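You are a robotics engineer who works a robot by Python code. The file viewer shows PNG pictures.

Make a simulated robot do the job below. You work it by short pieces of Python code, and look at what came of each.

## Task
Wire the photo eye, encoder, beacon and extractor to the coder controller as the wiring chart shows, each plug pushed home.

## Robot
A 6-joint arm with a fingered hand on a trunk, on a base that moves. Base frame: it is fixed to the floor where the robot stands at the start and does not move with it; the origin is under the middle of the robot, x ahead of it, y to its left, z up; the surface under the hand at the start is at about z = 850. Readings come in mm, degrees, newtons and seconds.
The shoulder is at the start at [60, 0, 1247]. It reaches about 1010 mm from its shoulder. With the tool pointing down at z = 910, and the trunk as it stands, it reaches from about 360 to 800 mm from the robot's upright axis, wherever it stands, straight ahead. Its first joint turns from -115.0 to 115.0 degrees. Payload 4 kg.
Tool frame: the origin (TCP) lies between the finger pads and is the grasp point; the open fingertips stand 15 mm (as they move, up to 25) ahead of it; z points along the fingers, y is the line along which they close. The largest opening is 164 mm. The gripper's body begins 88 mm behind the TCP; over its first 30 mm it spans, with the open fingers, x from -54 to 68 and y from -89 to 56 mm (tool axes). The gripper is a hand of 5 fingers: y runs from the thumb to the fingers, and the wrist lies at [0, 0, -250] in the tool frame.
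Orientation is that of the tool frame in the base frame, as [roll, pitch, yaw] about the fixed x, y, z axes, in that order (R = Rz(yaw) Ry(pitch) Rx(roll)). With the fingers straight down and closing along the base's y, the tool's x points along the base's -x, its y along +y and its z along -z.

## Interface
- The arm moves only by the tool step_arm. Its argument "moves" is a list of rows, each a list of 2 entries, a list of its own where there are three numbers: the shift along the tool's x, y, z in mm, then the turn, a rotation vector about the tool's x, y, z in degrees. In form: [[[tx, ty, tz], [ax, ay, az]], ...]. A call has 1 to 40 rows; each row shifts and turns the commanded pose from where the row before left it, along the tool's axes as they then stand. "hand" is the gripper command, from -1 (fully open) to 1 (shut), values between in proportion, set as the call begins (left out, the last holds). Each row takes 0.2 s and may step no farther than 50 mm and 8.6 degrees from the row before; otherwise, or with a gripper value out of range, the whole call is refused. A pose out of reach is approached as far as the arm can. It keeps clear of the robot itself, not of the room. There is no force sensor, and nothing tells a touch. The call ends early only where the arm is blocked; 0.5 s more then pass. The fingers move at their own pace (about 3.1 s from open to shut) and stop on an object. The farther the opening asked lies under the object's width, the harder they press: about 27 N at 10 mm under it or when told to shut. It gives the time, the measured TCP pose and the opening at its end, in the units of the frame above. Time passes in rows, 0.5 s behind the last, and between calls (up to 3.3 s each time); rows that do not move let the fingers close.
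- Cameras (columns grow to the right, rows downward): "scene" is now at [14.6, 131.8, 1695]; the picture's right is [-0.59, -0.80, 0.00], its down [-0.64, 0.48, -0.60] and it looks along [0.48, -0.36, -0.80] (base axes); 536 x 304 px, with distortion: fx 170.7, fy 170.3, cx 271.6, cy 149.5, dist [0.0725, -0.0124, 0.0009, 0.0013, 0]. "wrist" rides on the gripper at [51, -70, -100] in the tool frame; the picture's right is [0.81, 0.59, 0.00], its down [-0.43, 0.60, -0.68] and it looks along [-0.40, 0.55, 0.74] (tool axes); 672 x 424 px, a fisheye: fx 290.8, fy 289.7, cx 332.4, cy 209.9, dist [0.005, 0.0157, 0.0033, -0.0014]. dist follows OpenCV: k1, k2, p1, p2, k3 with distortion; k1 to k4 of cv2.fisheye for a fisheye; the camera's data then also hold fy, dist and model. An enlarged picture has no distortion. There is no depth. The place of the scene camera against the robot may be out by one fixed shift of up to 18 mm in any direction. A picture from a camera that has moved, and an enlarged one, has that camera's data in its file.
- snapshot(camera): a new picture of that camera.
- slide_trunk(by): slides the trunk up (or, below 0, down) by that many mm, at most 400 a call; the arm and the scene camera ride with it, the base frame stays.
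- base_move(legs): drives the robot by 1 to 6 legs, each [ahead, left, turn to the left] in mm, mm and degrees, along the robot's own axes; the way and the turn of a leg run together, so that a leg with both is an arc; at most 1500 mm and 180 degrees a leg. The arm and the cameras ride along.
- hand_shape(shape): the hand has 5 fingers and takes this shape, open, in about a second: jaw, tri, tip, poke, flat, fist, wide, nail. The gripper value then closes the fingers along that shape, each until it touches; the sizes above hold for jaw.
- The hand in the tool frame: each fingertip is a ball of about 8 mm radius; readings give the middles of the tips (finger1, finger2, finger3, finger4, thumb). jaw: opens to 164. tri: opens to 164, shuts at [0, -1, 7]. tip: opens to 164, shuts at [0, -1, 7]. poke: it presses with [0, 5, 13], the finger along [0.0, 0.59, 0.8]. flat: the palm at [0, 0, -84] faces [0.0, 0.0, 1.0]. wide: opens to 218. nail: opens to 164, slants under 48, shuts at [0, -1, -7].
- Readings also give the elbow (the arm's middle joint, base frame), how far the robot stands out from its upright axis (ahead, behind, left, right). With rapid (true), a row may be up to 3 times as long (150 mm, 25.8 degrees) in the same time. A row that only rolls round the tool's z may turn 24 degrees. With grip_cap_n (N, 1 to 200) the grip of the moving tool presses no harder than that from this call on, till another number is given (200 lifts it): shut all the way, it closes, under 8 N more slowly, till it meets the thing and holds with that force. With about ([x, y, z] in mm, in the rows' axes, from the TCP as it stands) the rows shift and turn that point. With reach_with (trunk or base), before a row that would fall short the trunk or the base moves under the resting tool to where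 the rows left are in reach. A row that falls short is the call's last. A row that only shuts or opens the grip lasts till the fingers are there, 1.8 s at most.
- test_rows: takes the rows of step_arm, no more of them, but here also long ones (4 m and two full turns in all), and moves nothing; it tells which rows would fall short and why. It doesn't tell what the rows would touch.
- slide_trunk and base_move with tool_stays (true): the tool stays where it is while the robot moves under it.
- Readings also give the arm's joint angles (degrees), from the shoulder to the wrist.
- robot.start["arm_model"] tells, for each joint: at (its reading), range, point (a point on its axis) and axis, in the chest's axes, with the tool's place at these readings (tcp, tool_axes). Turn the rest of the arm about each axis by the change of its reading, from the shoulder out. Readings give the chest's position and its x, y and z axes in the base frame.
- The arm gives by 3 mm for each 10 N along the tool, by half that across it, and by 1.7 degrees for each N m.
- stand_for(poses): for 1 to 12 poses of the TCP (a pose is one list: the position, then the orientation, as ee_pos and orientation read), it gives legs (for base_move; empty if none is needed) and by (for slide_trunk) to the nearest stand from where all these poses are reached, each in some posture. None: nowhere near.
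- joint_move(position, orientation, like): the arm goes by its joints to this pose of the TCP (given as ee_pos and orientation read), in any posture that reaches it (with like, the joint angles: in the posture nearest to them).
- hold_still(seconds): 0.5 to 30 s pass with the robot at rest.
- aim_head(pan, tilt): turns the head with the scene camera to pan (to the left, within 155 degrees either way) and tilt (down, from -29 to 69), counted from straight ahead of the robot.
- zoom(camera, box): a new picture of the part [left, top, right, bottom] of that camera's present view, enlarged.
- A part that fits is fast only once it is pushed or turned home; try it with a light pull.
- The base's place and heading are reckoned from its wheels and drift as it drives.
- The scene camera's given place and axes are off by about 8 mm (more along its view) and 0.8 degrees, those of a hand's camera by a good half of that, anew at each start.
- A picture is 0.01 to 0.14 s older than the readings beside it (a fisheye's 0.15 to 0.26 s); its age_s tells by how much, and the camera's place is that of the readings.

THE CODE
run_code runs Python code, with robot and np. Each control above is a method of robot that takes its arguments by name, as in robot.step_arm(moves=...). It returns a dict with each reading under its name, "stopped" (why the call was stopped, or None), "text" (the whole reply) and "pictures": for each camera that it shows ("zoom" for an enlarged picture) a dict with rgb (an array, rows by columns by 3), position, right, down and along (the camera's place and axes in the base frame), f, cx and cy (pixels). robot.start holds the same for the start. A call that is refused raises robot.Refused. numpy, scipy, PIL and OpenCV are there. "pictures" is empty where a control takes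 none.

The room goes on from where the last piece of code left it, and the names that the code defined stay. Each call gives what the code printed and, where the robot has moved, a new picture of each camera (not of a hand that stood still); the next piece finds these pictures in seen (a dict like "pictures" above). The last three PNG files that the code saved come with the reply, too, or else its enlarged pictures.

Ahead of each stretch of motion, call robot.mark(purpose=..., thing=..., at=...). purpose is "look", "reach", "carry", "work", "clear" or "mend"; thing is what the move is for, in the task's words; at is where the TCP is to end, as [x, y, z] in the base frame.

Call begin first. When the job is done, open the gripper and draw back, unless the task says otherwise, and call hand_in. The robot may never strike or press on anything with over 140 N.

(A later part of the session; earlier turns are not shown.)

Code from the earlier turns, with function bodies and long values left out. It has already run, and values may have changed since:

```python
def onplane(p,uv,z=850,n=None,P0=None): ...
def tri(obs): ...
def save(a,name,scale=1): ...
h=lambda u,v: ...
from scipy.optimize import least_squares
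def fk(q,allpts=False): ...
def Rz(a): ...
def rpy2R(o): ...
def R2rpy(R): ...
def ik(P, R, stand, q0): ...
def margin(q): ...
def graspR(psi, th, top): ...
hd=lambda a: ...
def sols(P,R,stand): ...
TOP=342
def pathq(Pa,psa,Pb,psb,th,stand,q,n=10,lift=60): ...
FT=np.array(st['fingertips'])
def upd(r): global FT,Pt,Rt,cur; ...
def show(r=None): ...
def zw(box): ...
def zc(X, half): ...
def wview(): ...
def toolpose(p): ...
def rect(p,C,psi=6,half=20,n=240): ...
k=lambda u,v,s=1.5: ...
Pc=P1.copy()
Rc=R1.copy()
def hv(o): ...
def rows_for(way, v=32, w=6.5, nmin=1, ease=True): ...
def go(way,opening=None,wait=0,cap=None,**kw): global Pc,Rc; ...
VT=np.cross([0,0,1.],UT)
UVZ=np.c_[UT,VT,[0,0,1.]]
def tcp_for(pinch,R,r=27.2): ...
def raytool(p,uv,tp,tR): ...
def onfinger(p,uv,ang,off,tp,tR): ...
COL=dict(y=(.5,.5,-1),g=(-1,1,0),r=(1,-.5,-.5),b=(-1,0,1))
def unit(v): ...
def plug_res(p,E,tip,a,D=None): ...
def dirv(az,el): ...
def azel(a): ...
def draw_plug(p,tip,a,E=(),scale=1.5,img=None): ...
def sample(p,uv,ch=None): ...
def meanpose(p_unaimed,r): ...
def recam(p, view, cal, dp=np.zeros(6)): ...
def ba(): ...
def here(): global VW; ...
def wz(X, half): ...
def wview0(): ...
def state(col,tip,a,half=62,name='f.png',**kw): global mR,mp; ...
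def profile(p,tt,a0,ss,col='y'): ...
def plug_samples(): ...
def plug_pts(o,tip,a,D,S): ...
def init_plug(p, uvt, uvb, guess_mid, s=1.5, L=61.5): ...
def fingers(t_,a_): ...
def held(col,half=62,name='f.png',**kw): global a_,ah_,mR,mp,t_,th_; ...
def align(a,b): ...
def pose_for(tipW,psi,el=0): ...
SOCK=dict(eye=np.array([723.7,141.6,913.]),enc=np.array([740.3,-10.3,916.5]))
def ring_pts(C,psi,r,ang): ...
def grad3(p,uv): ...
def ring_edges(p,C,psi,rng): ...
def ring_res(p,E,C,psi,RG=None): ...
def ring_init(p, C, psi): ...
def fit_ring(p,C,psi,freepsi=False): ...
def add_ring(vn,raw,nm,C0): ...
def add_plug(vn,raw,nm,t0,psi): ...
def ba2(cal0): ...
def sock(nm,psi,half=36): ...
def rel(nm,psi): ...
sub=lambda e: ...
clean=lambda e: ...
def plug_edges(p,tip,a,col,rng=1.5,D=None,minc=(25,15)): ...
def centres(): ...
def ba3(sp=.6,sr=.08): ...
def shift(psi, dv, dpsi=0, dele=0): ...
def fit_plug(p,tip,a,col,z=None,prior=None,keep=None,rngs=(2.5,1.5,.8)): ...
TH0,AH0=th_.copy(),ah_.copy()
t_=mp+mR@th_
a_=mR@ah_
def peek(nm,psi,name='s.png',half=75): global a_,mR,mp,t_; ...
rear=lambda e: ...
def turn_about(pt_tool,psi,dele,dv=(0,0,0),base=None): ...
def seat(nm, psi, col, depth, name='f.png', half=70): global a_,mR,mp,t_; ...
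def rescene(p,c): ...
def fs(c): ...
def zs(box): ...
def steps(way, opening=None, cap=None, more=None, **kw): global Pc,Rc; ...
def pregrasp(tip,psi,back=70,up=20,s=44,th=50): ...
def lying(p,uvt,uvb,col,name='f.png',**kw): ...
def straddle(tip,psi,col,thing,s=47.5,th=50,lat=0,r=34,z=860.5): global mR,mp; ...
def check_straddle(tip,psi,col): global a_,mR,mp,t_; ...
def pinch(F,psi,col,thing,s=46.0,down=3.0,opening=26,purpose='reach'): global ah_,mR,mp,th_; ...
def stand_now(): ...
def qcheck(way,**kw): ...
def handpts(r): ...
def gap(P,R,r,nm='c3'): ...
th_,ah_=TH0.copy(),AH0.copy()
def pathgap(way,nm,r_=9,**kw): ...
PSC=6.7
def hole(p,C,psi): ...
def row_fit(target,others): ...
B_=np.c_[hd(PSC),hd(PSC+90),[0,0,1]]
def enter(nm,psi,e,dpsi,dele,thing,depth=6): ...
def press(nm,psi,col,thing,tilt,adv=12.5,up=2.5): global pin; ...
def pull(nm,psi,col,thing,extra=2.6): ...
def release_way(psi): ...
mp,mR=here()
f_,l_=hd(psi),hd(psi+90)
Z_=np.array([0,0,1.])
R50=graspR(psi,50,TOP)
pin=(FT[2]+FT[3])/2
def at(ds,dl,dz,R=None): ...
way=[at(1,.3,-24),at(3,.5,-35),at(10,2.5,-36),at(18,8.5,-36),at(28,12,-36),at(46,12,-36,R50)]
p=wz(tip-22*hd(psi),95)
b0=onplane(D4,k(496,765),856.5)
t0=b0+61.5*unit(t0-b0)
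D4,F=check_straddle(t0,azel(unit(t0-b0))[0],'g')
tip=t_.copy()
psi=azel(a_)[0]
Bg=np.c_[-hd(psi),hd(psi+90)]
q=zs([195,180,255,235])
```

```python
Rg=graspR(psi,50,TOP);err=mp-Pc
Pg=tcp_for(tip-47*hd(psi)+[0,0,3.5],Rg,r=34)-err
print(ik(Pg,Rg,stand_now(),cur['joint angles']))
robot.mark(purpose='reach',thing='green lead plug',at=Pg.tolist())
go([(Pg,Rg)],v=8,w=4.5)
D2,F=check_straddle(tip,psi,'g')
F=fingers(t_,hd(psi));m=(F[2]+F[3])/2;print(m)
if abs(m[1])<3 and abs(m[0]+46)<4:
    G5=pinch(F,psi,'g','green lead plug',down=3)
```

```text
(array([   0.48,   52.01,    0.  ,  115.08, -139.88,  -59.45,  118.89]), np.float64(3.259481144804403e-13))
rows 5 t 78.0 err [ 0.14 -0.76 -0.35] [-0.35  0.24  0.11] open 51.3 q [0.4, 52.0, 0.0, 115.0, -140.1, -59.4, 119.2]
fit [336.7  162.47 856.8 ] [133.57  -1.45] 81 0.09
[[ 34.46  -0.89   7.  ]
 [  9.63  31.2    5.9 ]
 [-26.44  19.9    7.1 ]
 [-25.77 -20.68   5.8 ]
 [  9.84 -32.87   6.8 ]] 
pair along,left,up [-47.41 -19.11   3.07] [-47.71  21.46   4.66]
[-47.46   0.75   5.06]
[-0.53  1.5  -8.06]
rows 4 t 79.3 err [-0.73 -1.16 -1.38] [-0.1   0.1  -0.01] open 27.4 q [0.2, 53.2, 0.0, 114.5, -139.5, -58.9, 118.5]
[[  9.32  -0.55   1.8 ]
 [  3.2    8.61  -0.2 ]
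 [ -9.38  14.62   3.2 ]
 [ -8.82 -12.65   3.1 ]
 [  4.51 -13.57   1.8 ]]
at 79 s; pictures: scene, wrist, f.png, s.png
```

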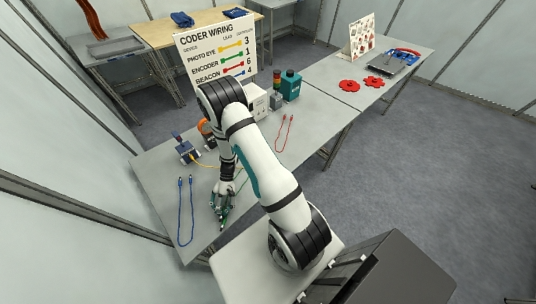

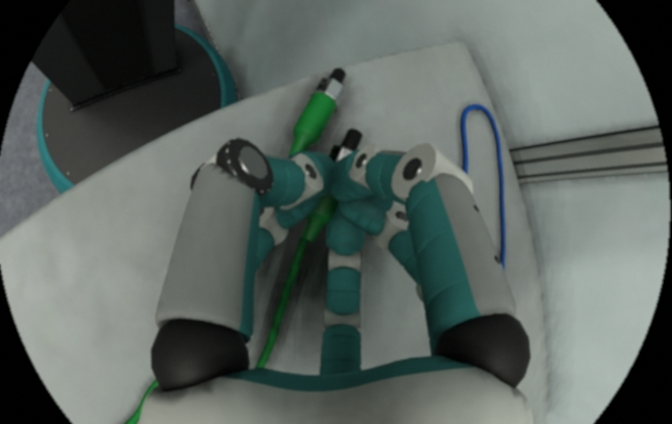

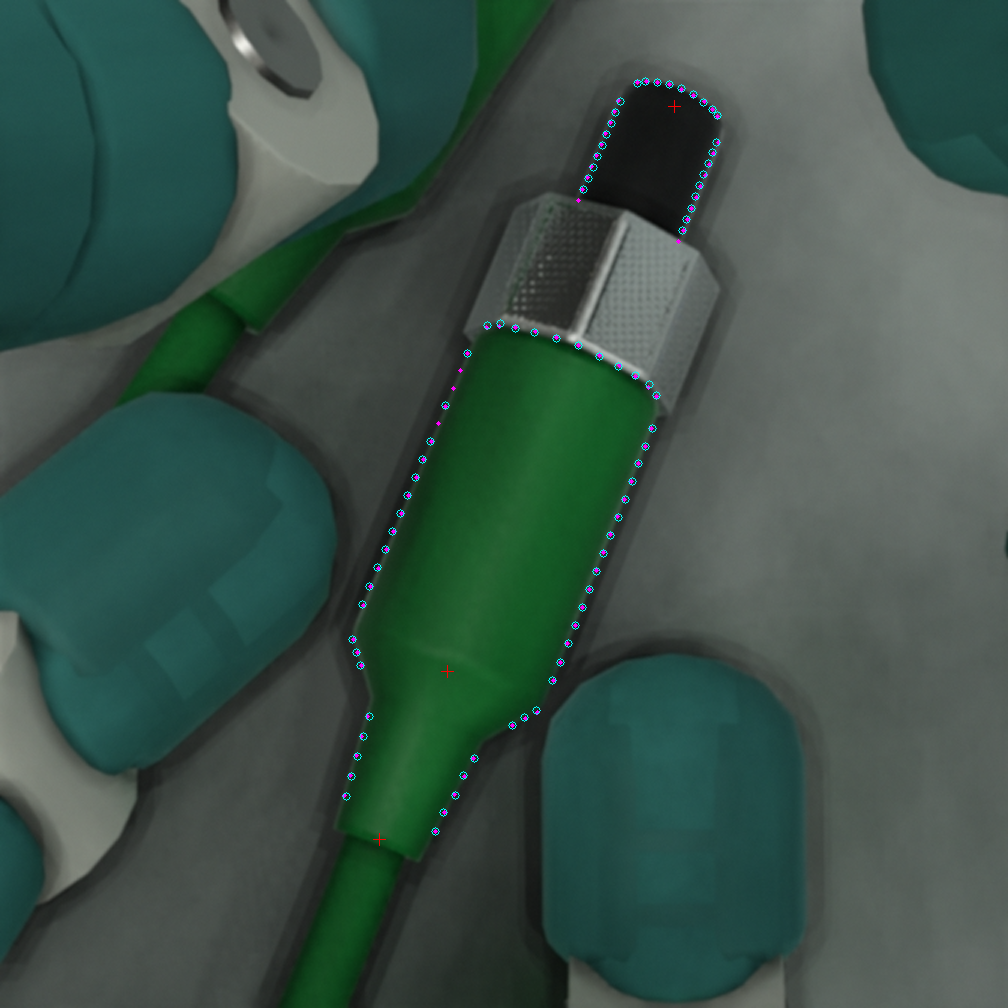

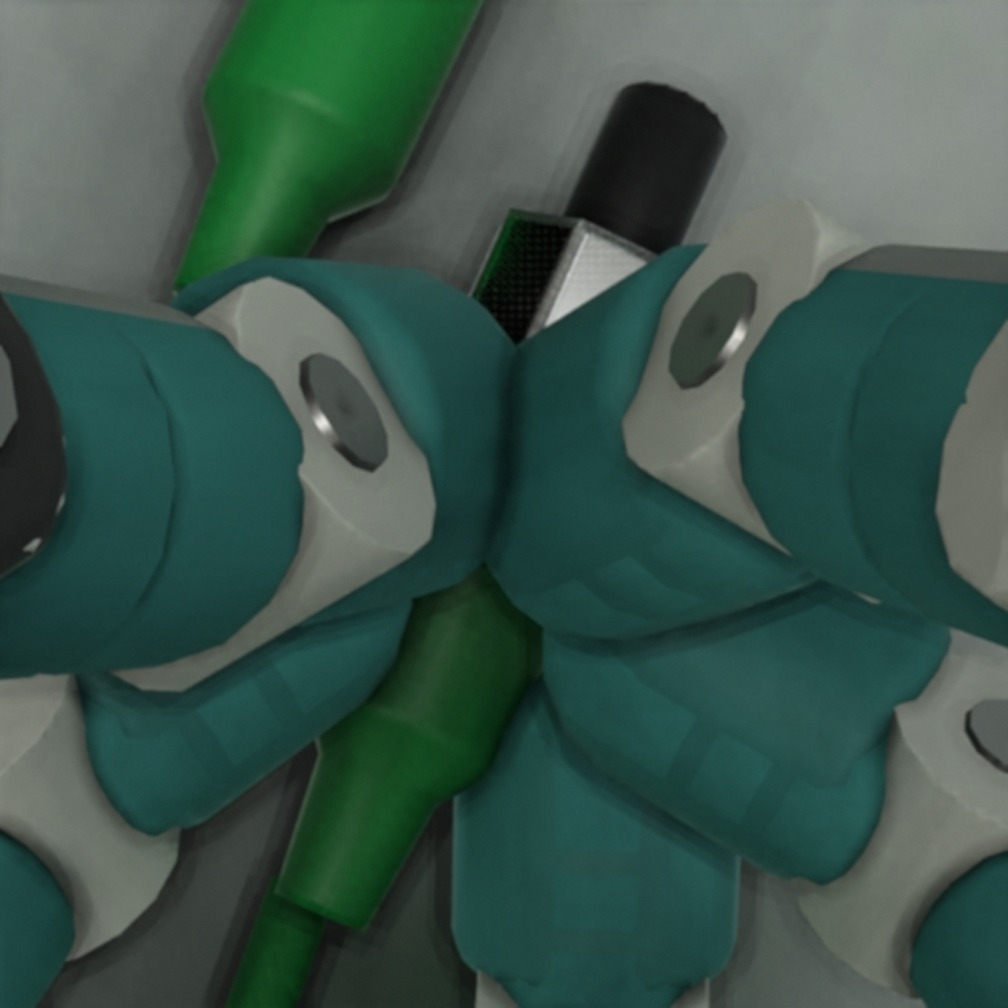

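```python
def lift(col,thing,dv,opening=14):
    global th_,ah_
    P2=Pc+np.array(dv,float);robot.mark(purpose='carry',thing=thing,at=P2.tolist())
    go([(P2,Rc)],v=9,opening=opening);print(FT@UVZ)
    mp_,mR_=here();best=None
    for ds in (-1,2,4.5):
        t0=mp_+mR_@(TH0+AH0*ds);p=wz(t0-30*mR_@AH0,66) if best is None else best[0]
        t,a,E,sd=fit_plug(p,t0,mR_@AH0,col)
        if best is None or len(E)>best[3]: best=(p,t,a,len(E))
    th_,ah_=mR_.T@(best[1]-mp_),mR_.T@best[2]
    return held(col,half=68,rngs=(1.2,.8))
G6=lift('g','green lead plug to controller socket 1',[8,-6,24])
```

```text
rows 5 t 81.2 err [ 0.37  1.24 -1.68] [-0.1   0.1  -0.01] open 15.7 q [1.1, 49.9, 0.0, 115.1, -141.2, -61.1, 120.2]
[[  9.76  -0.93   4.2 ]
 [  2.45   9.94   3.  ]
 [ -8.56  13.41   6.  ]
 [ -8.69 -11.76   5.2 ]
 [  4.28 -11.23   4.8 ]]
tip [356.63 163.81 921.11] azel [96.77 41.69] 9 0.054 | in hand [34.67 12.91 10.7 ] [0.9  0.44 0.03]
[[-28.65  -1.27   5.61]
 [-30.45 -13.36   0.72]
 [-38.7  -18.97  -5.82]
 [-49.95   0.89   4.81]
 [-38.09   5.21   7.9 ]]
at 82 s; pictures: scene, wrist, f.png
```

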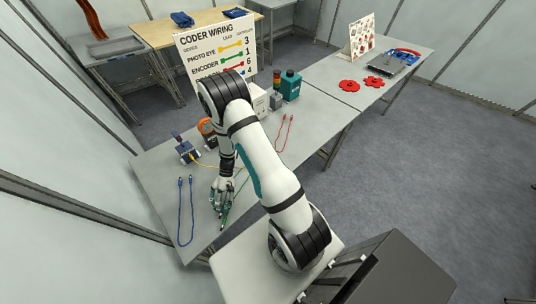

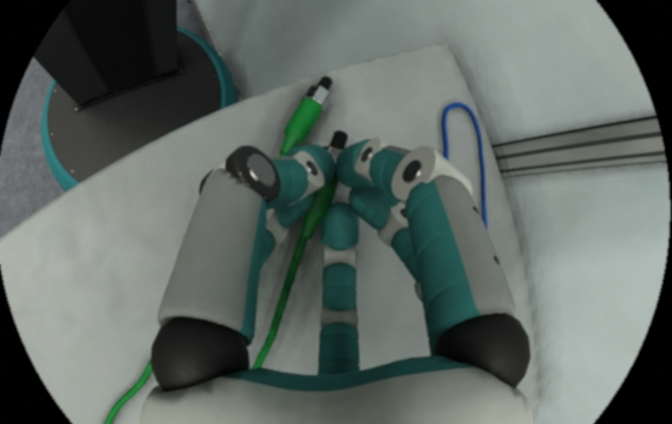

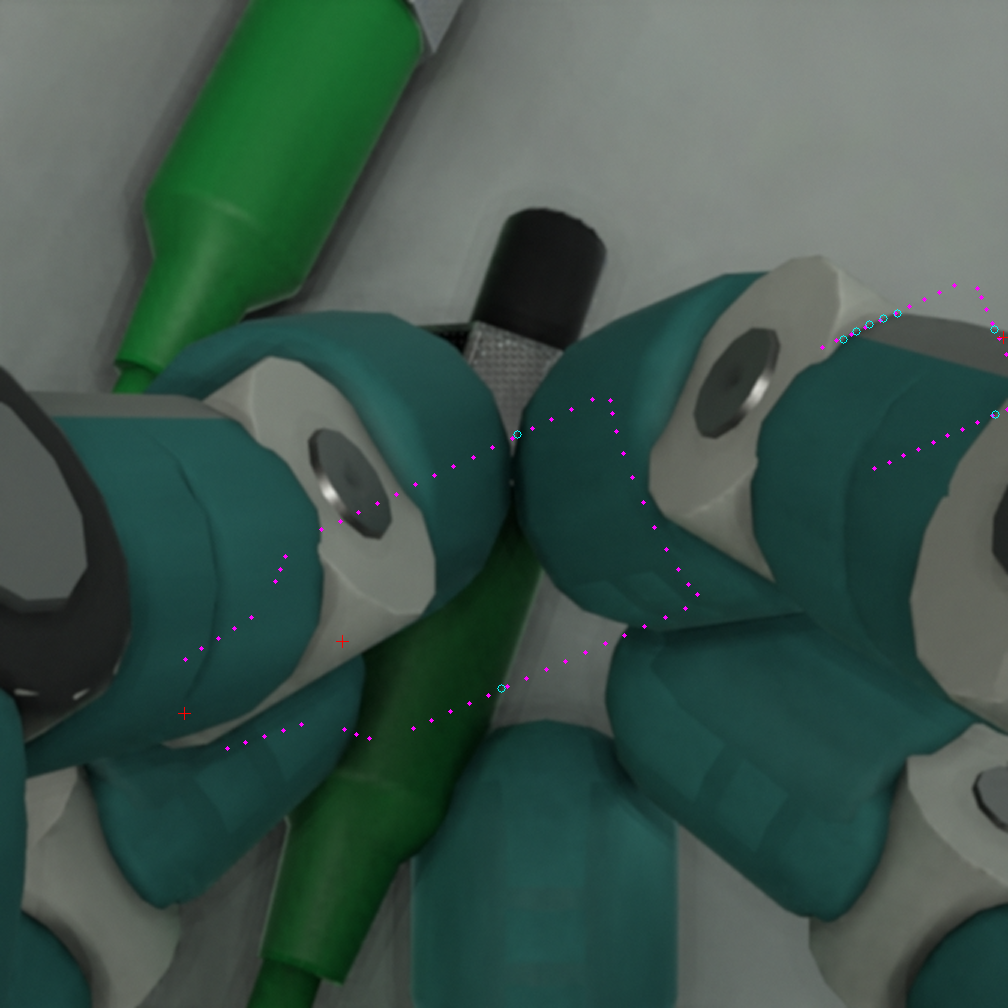

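```python
P2=Pc+np.array([-2,2,-6])
robot.mark(purpose='mend',thing='green lead plug',at=P2.tolist())
r=go([(P2,Rc)],opening=52,nmin=4)
mp,mR=here();p=wz(tip-28*hd(psi),85);save(p,'s.png',1.5);print(FT@UVZ,mp-Pc)
```

```text
rows 4 t 83.2 err [1.27 1.04 0.02] [-0.1   0.1  -0.01] open 52.5 q [0.7, 50.8, 0.0, 114.7, -140.7, -60.7, 119.9]
[[ 33.59   0.19   6.  ]
 [ 10.74  32.3    5.6 ]
 [-28.95  19.51   6.1 ]
 [-29.41 -20.17   6.5 ]
 [ 10.38 -32.59   7.2 ]] [ 0.87  0.52 -0.32]
at 83 s; pictures: scene, wrist, s.png
```

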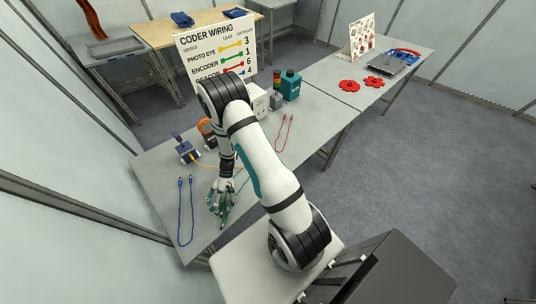

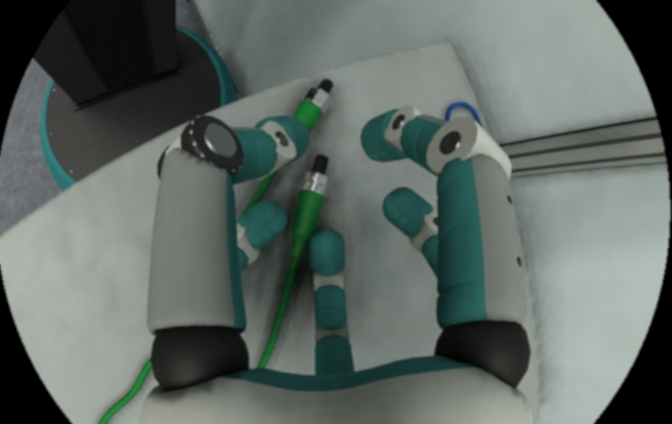

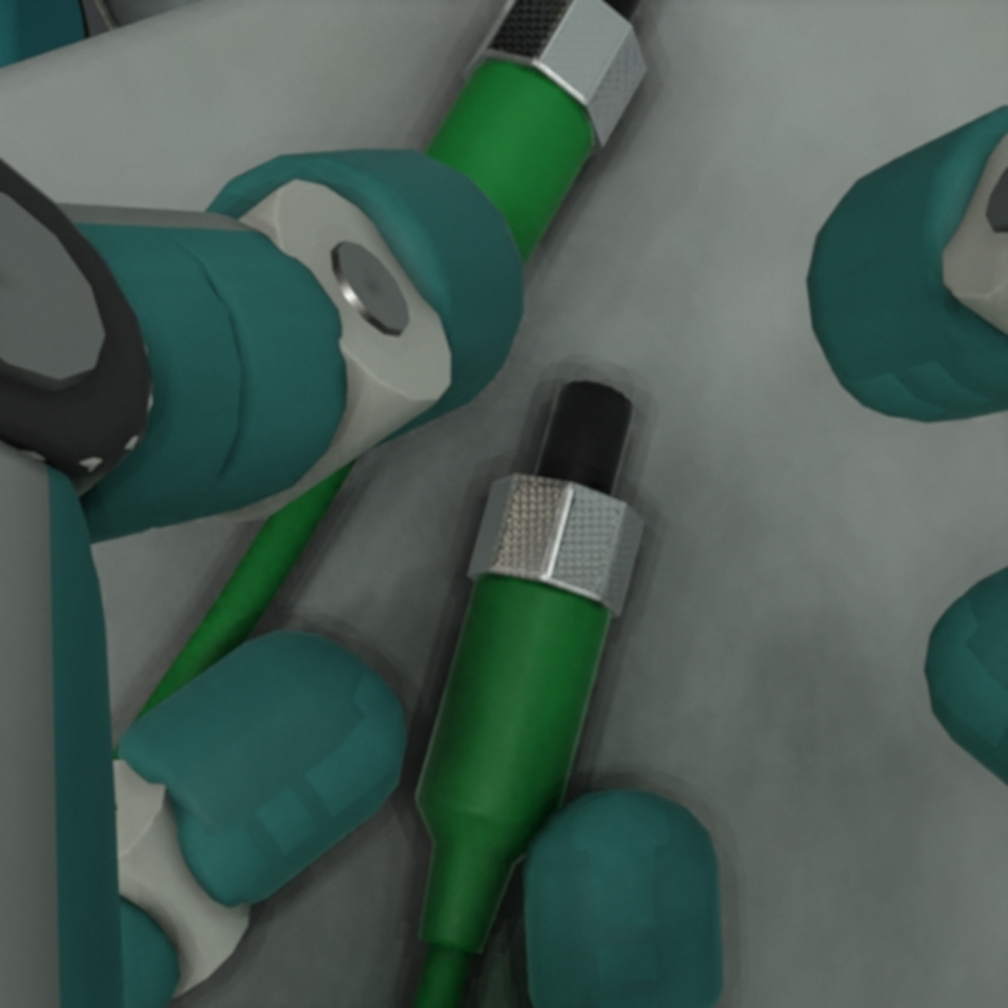

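```python
ZP=856.5
tip,psi=lying(p,(595,398),(450,945),'g')
print(fingers(tip,hd(psi)))
```

```text
clicks [345.85 156.17 856.5 ] 141.6326301538359 62.05808882164348
fit [345.43 155.99 857.56] [141.02  -1.85] 68 0.106
[[ -4.15  -1.41  60.83]
 [-23.43 -31.12  43.55]
 [-46.61 -14.93  12.89]
 [-41.15  24.38  12.36]
 [-13.54  33.02  42.37]]
at 83 s; pictures: f.png
```

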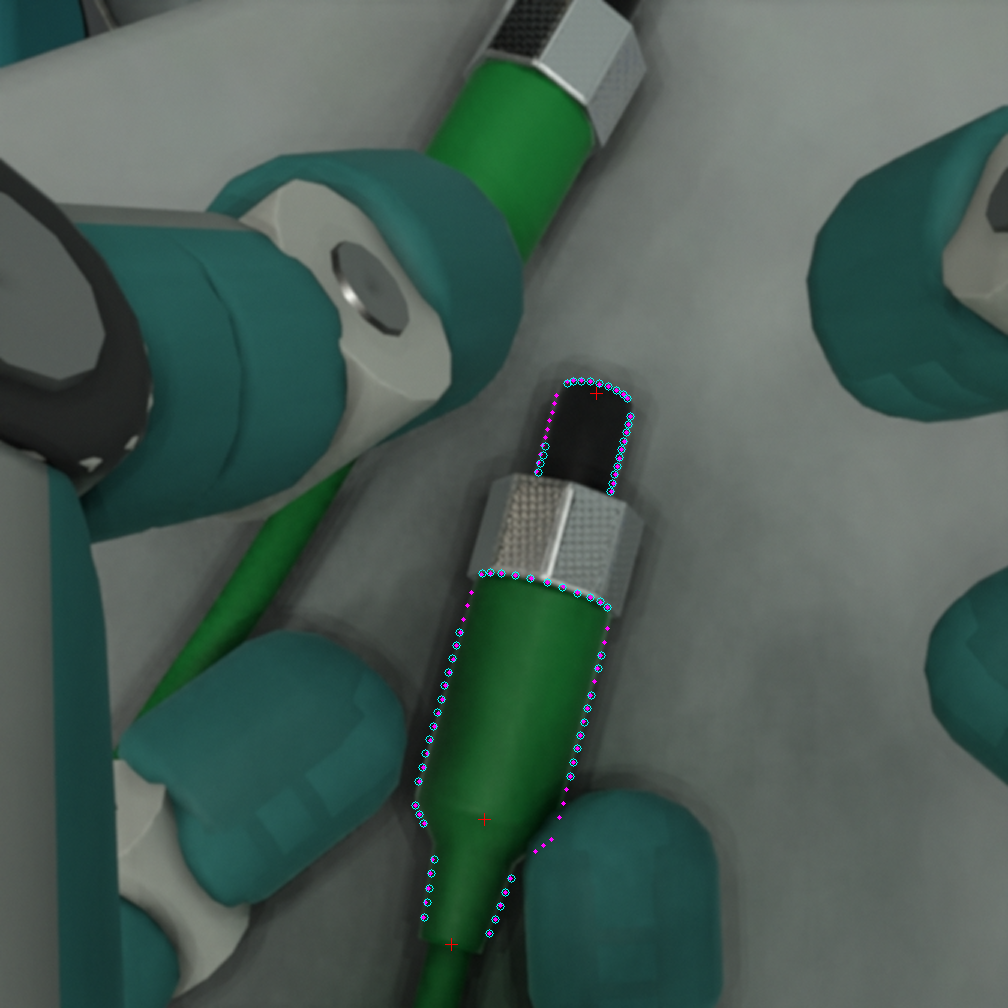

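```python
psi=141.3;tip[2]=857
Rg=graspR(psi-2,50,TOP);err=mp-Pc;err[2]=min(err[2],-0.5)
Pg=tcp_for(tip-46.5*hd(psi)+[0,0,0.3],Rg,r=34)-err
robot.mark(purpose='mend',thing='green lead plug',at=Pg.tolist())
go([(Pg+[0,0,6],Rg),(Pg,Rg)],v=6,w=4.5)
D2,F=check_straddle(tip,psi,'g')
F=fingers(t_,hd(psi));m=(F[2]+F[3])/2;print(m)
```

```text
rows 5 t 84.7 err [ 0.49 -1.13 -0.77] [-0.32  0.08 -0.08] open 51.2 q [-1.0, 53.8, 0.0, 110.4, -144.9, -62.2, 120.0]
fit [345.45 155.45 855.12] [141.39  -1.2 ] 84 0.116
[[ 33.59   0.19   6.  ]
 [ 10.74  32.3    5.6 ]
 [-25.46  20.12   6.1 ]
 [-26.39 -19.41   6.  ]
 [ 10.38 -32.59   7.2 ]] 
pair along,left,up [-47.44 -18.62   2.81] [-46.6   20.9    2.37]
[-46.96   1.06   3.58]
at 85 s; pictures: scene, wrist, f.png
```

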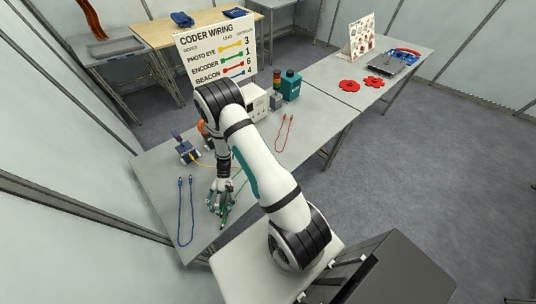

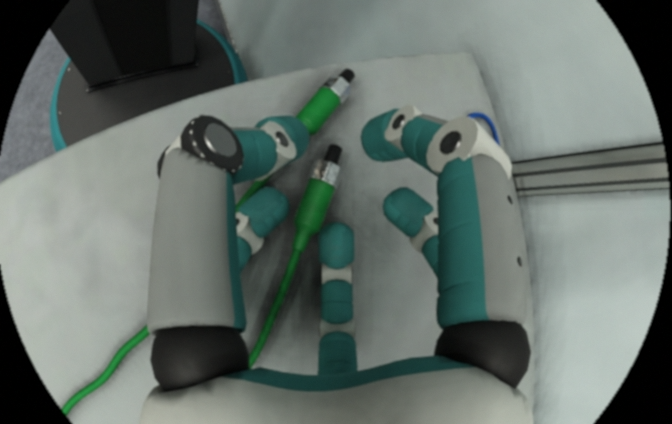

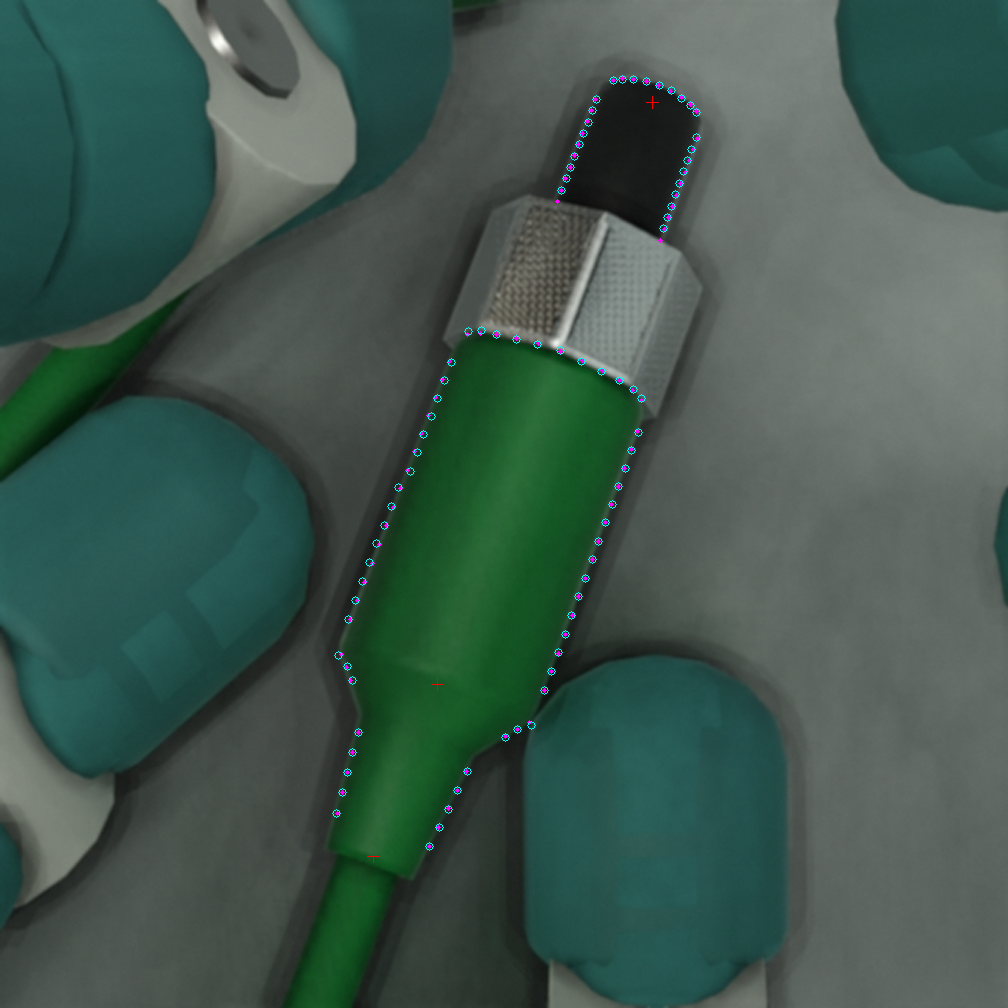

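```python
def pinch(F,psi,col,thing,s=45.5,down=5.5,opening=22,purpose='reach'):
    global th_,ah_,mp,mR
    m=(F[2]+F[3])/2;dv=hd(psi)*(-m[0]-s)-hd(psi+90)*m[1]*.85+np.array([0,0,-down])
    robot.mark(purpose=purpose,thing=thing,at=(Pc+dv).tolist());print(dv)
    r=go([(Pc+dv,Rc)],opening=opening,wait=3);print(FT@UVZ)
    if r['opening']>opening+1.5 and (FT@UVZ)[0,0]<13:
        go([(Pc+[0,0,3],Rc)],opening=10,wait=1);print(FT@UVZ)
    th_,ah_=TH0.copy(),AH0.copy()
    mp,mR=here();p=wz(mp+mR@TH0-30*mR@AH0,66);save(p,'s.png',1.5);return p
G5=pinch(F,psi,'g','green lead plug',purpose='mend')
```

```text
[-0.57  1.62 -5.5 ]
rows 4 t 86.0 err [-0.34  0.66 -1.37] [-0.09  0.32 -0.13] open 26.3 q [-1.2, 54.8, 0.0, 110.0, -144.6, -61.9, 119.7]
[[ 10.2   -1.31   0.  ]
 [  3.39   9.62   0.4 ]
 [ -9.66  14.21   2.9 ]
 [ -9.56 -13.94   2.8 ]
 [  3.2  -11.47   2.  ]]
rows 2 t 86.7 err [ 0.36 -1.54 -0.17] [-0.09  0.32 -0.13] open 26.1 q [-1.2, 54.4, 0.0, 110.2, -144.7, -62.1, 119.9]
[[  6.96   0.58  -0.4 ]
 [  4.15   8.92  -0.2 ]
 [ -6.74  12.32   2.7 ]
 [ -7.09 -13.13   3.  ]
 [  3.19  -9.16   1.5 ]]
at 87 s; pictures: scene, wrist, s.png
```

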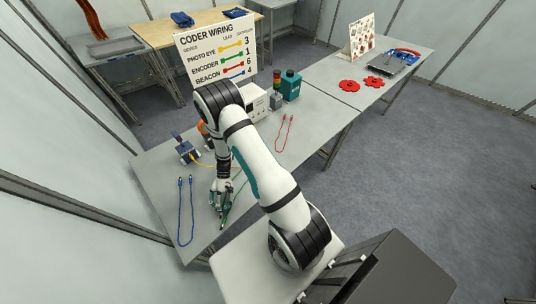

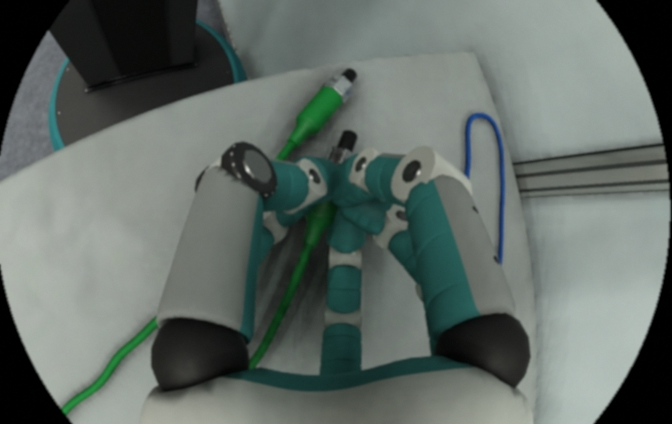

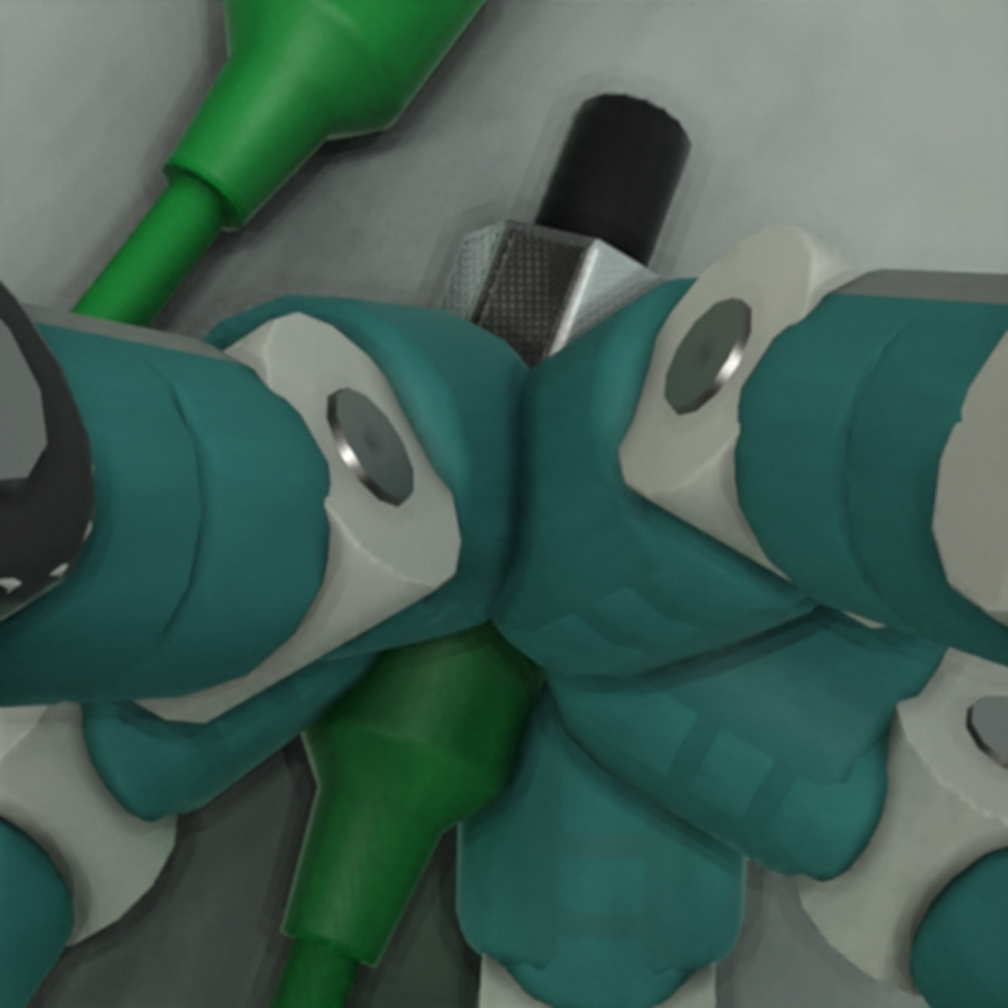

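```python
def inhand(col,dss=(-1,2,4.5)):
    global th_,ah_,mp,mR
    mp,mR=here();best=None;p=wz(mp+mR@(TH0-28*AH0),68)
    for ds in dss:
        t,a,E,sd=fit_plug(p,mp+mR@(TH0+AH0*ds),mR@AH0,col)
        if best is None or len(E)>best[2]: best=(t,a,len(E))
    th_,ah_=mR.T@(best[0]-mp),mR.T@best[1]
    return held(col,half=68,rngs=(1.2,.8))
G6=inhand('g')
Pe,Re=pose_for(SOCK['c1']-24*hd(PSC),PSC,-1)
way=[(Pc+[6,-3,32],Rc),(np.array([480,125,965.]),graspR(95,49,TOP)),(np.array([610,20,975.]),graspR(48,48,TOP)),(np.array([665,-130,950.]),graspR(14,47,TOP)),(Pe,Re)]
Q=qcheck(way,v=30,w=7);pathgap(way,'c1',v=30,w=7)
```

```text
tip [340.69 158.29 869.09] azel [138.62  -5.97] 40 0.064 | in hand [16.37 -1.54 36.6 ] [0.56 0.01 0.83]
[[-35.92  -2.54  12.85]
 [-37.25 -10.88  10.37]
 [-40.88 -14.28  -0.3 ]
 [-41.09  11.18  -0.65]
 [-36.55   7.22   8.7 ]]
q min [  -1.   38.  109. -146.  -65.  120.] max [ 25.  53. 120. -44. -31. 139.] step [2. 4. 2. 7. 3. 5.]
least gap to the face 47.9
at 87 s; pictures: f.png
```

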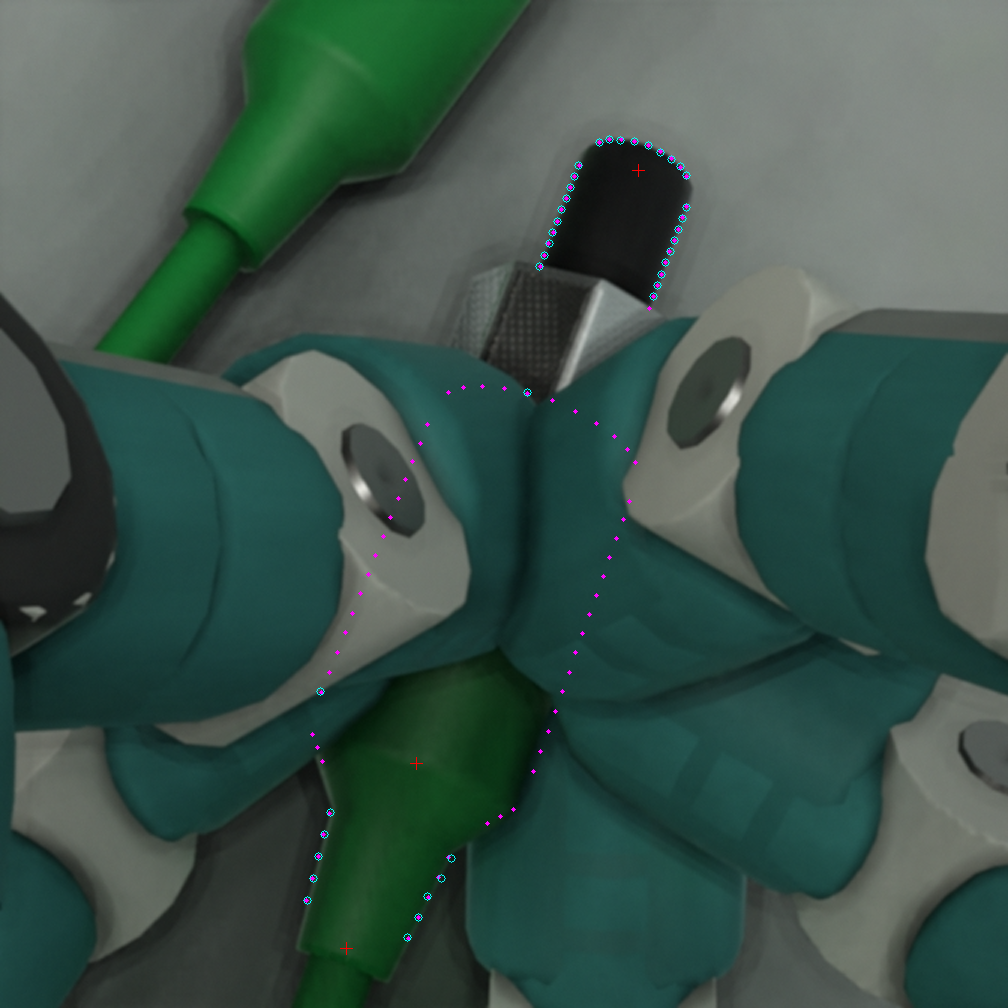

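```python
COL['g']=(0,1.6,-1.6);COL['b']=(0,-1.6,1.6)
def held(col,half=62,name='f.png',**kw):
    global mp,mR,th_,ah_,t_,a_
    mp,mR=here();t0=mp+mR@th_;a0=mR@ah_;p=wz(t0-30*a0,half)
    M=mp+mR@((FT[2]+FT[3])/2);vv=mR@VT
    def prior(t,a):
        w=(M-t)-a*((M-t)@a);return np.r_[w@vv/.5,(w@np.cross(vv,a)-3.3)/1.]
    t_,a_,E,sd=fit_plug(p,t0,a0,col,prior=prior,**kw);save(draw_plug(p,t_,a_,E),name)
    av=(mR.T@a_)@UVZ
    print('tip',t_,'azel',np.array(azel(a_)),len(E),round(sd,3),'| in hand',(mR.T@(t_-mp))@UVZ,av,np.degrees(np.arctan2(av[2],av[0])).round(1));print(fingers(t_,a_))
    if len(E)>=30: th_,ah_=mR.T@(t_-mp),mR.T@a_
    return p
th_,ah_=TH0+2*AH0,AH0.copy()
G6=held('g',half=68)
```

```text
tip [340.58 158.07 869.65] azel [140.56  -1.23] 40 0.058 | in hand [16.76 -1.78 36.19] [ 0.62 -0.02  0.78] 51.3
[[-34.74  -1.62  15.21]
 [-36.54  -9.9   12.84]
 [-41.16 -13.13   2.51]
 [-40.53  12.31   2.19]
 [-35.38   8.17  11.13]]
at 87 s; pictures: f.png
```

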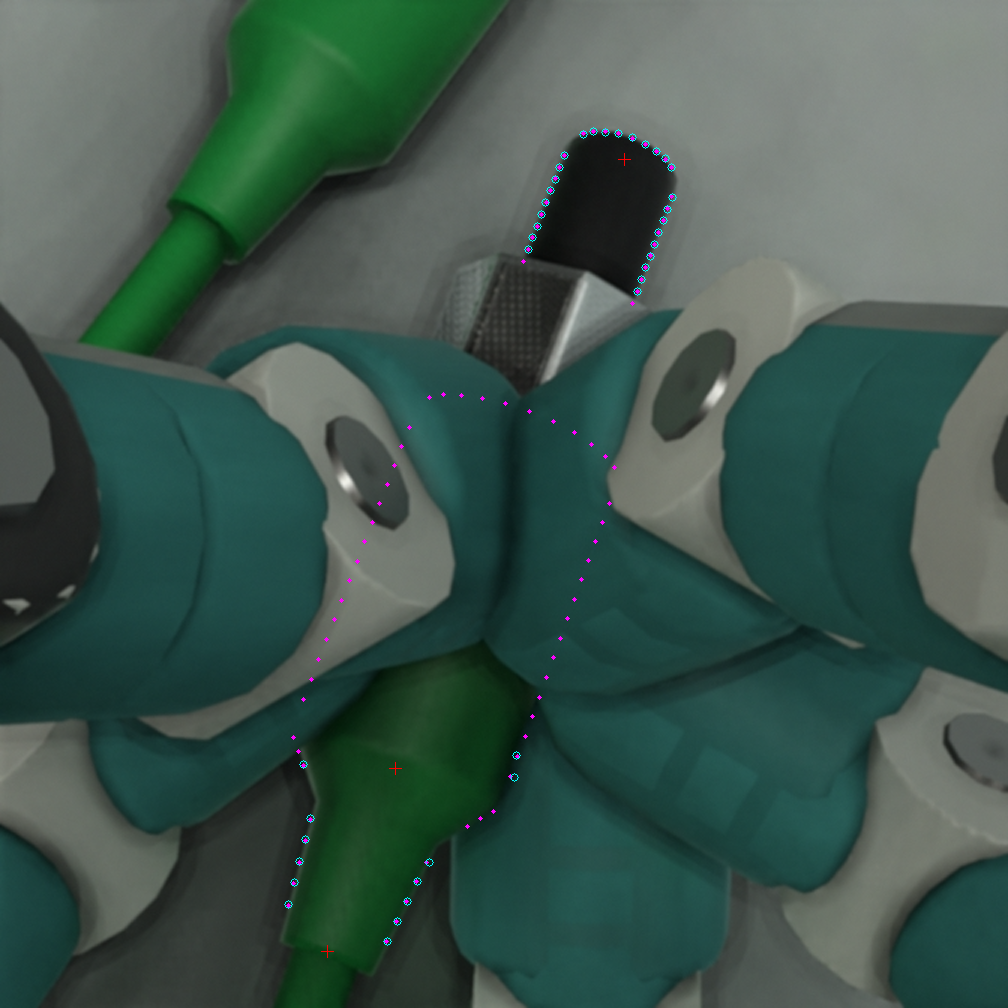

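```python
Pe,Re=pose_for(SOCK['c1']-20*hd(PSC),PSC,0)
way=[(Pc+[6,-3,32],Rc),(np.array([480,125,965.]),graspR(95,50,TOP)),(np.array([610,20,975.]),graspR(48,50,TOP)),(np.array([665,-130,950.]),graspR(14,50,TOP)),(Pe,Re)]
robot.mark(purpose='carry',thing='green lead plug to controller socket 1',at=Pe.tolist())
r=go(way,v=30,w=7)
G7=held('g',half=68);SOCK['c1']=row_fit(1,[2,3][:1]);e0=rel('c1',PSC);Zs=sock('c1',PSC);e=rel('c1',PSC)
q=zs([170,110,280,235]);save(q,'s2.png',2)
```

```text
rows 24 t 91.8 err [ 0.45 -1.83  0.09] [0.05 0.14 0.24] open 26.2 q [23.4, 49.8, 0.0, 108.1, -43.5, -33.2, 127.4]
tip [ 738.16 -167.38  917.81] azel [ 7.06 -0.63] 42 0.049 | in hand [16.69 -1.84 36.65] [ 0.62 -0.03  0.79] 51.8
[[-35.18  -1.51  15.27]
 [-37.33  -9.87  11.85]
 [-41.52 -13.09   2.59]
 [-40.84  12.36   2.13]
 [-37.28   8.86  11.77]]
 hole 1 5.01 hole 2 4.09
row fit [ 761.38 -166.76  913.82] 0.23
tip - socket (along,left,up) [-23.14   2.1    3.99] axis [ 0.36 -0.63]
socket c1 [ 758.89 -165.66  917.14] 115 0.73
tip - socket (along,left,up) [-20.79   0.71   0.67] axis [ 0.36 -0.63]
at 92 s; pictures: scene, wrist, f.png, s2.png
```

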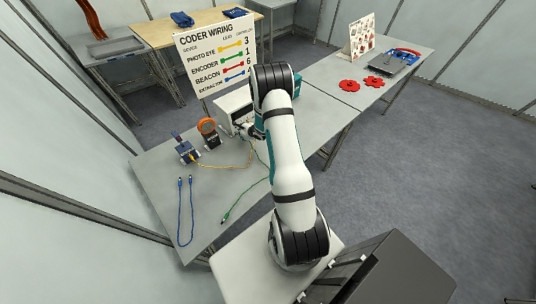

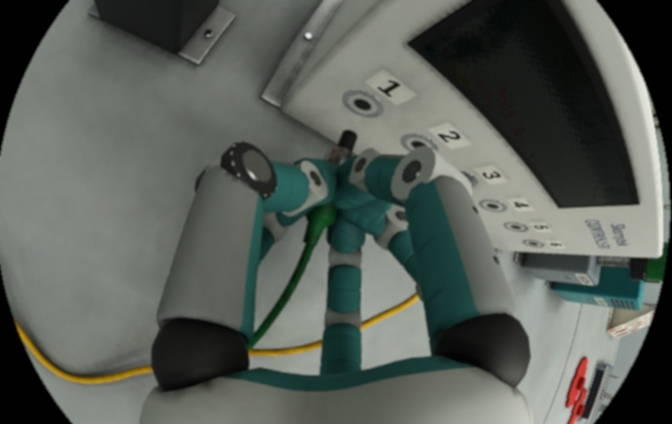

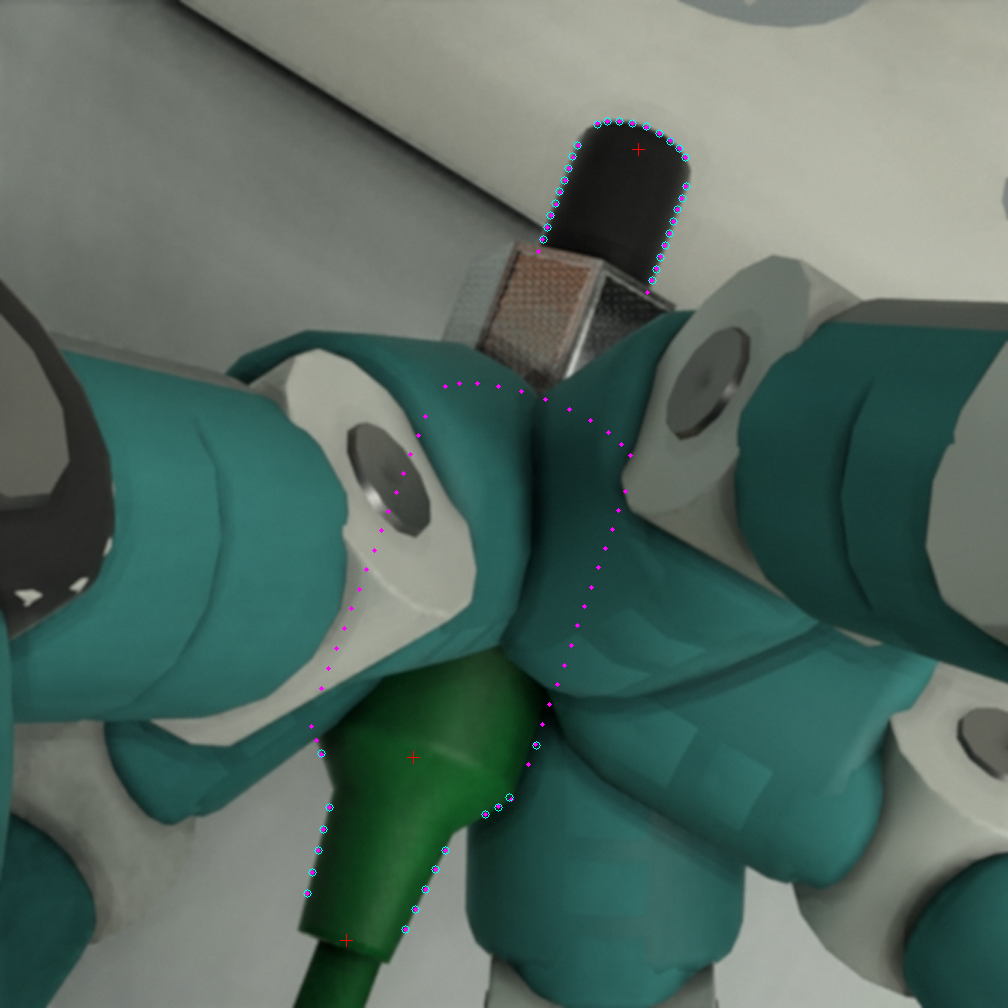

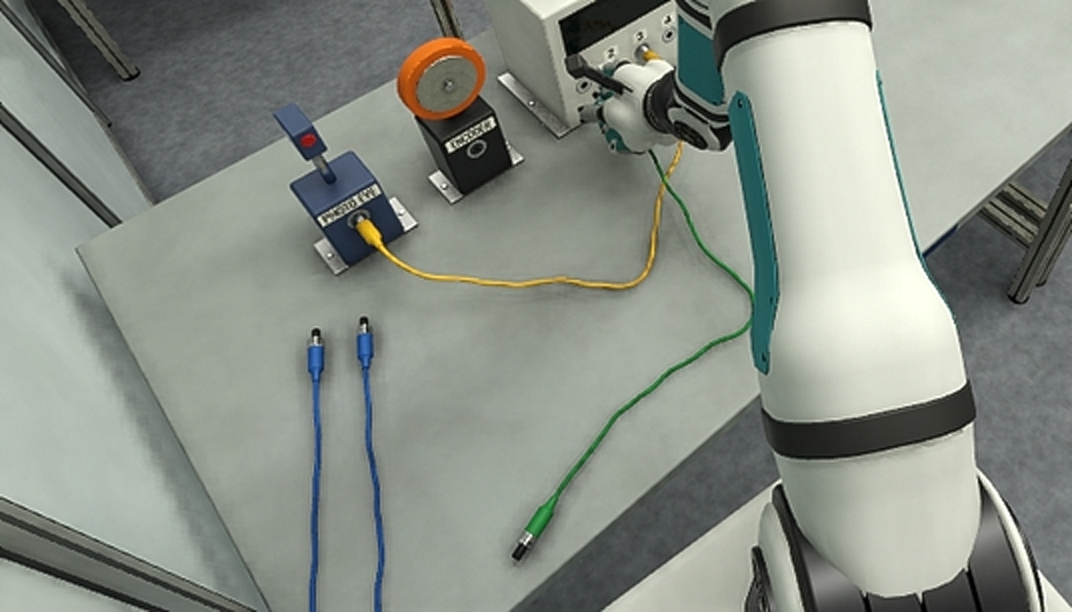

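```python
Cr=SOCK['c1'].copy();C_=row_fit(1,[4,5,6]);print((t_-C_)@B_,(t_-Cr)@B_)
C_=row_fit(1,[4]);print((t_-C_)@B_)
E=[e for e in ring_edges(Zs,Cr,PSC,.7) if e[0]=='ro'];s=least_squares(lambda x:ring_res(Zs,E,x,PSC),Cr,loss='soft_l1',f_scale=.5);print(s.x,np.std(s.fun),(t_-s.x)@B_)
save(Zs,'s.png')
```

```text
hole 1 5.03 hole 4 5.19 hole 5 5.27
row fit [ 757.89 -165.37  918.04] 0.91
[-19.83   0.3   -0.23] [-20.79   0.71   0.67]
 hole 1 5.04 hole 4 5.18
row fit [ 758.05 -165.39  918.01] 0.71
[-19.99   0.35  -0.2 ]
[ 759.1  -165.77  916.91] 0.6396513468782322 [-20.98   0.84   0.9 ]
at 92 s; pictures: s.png
```

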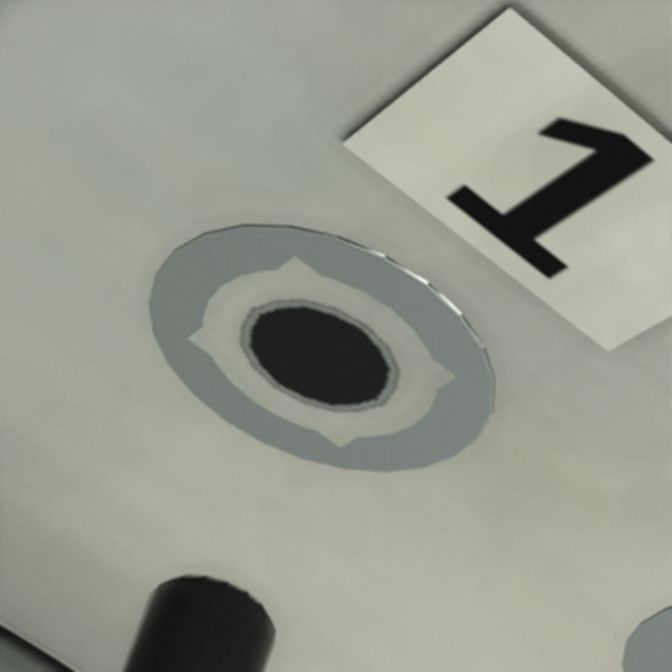

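```python
def close_in(nm,psi,e,dpsi,dele,thing,to=6.5):
    global mp,mR,t_,a_
    w1=shift(psi,[(-e[0]-to)*.5,-e[1],-e[2]],dpsi,dele);w2=shift(psi,[-e[0]-to,-e[1],-e[2]],dpsi,dele)
    robot.mark(purpose='carry',thing=thing,at=w2[0].tolist());go([w1,w2],v=7,w=2.5)
    mp,mR=here();t_=mp+mR@th_;a_=mR@ah_;return rel(nm,psi)
SOCK['c1']=(Cr+C_)/2
close_in('c1',PSC,[-20.3,.5,.2],-.3,.6,'green lead plug to controller socket 1')
G7=held('g',half=68,rngs=(.7,.6));Zs=sock('c1',PSC);e1=rel('c1',PSC);C_=row_fit(1,[4,5]);e2=(t_-C_)@B_;print(e2)
```

```text
rows 4 t 93.0 err [-0.58 -1.13  0.  ] [-0.18 -0.18 -0.03] open 26.2 q [22.3, 50.9, 0.0, 106.1, -41.5, -32.9, 126.9]
tip - socket (along,left,up) [-7.25  0.54  0.24] axis [-0.23  0.24]
tip [ 751.16 -166.04  917.73] azel [ 5.88 -0.12] 42 0.058 | in hand [16.57 -1.64 36.66] [ 0.61 -0.02  0.79] 52.2
[[-35.19  -1.62  15.15]
 [-37.23 -10.01  11.74]
 [-41.33 -12.59   1.31]
 [-41.2   12.68   1.71]
 [-37.38   8.71  11.6 ]]
socket c1 [ 758.31 -164.29  917.9 ] 62 0.64
tip - socket (along,left,up) [-7.3  -0.9  -0.17] axis [-0.82 -0.12]
 hole 1 5.0 hole 4 5.08 hole 5 5.13
row fit [ 757.65 -164.08  918.73] 0.18
[-6.67 -1.19 -1.  ]
at 93 s; pictures: scene, wrist, f.png
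```

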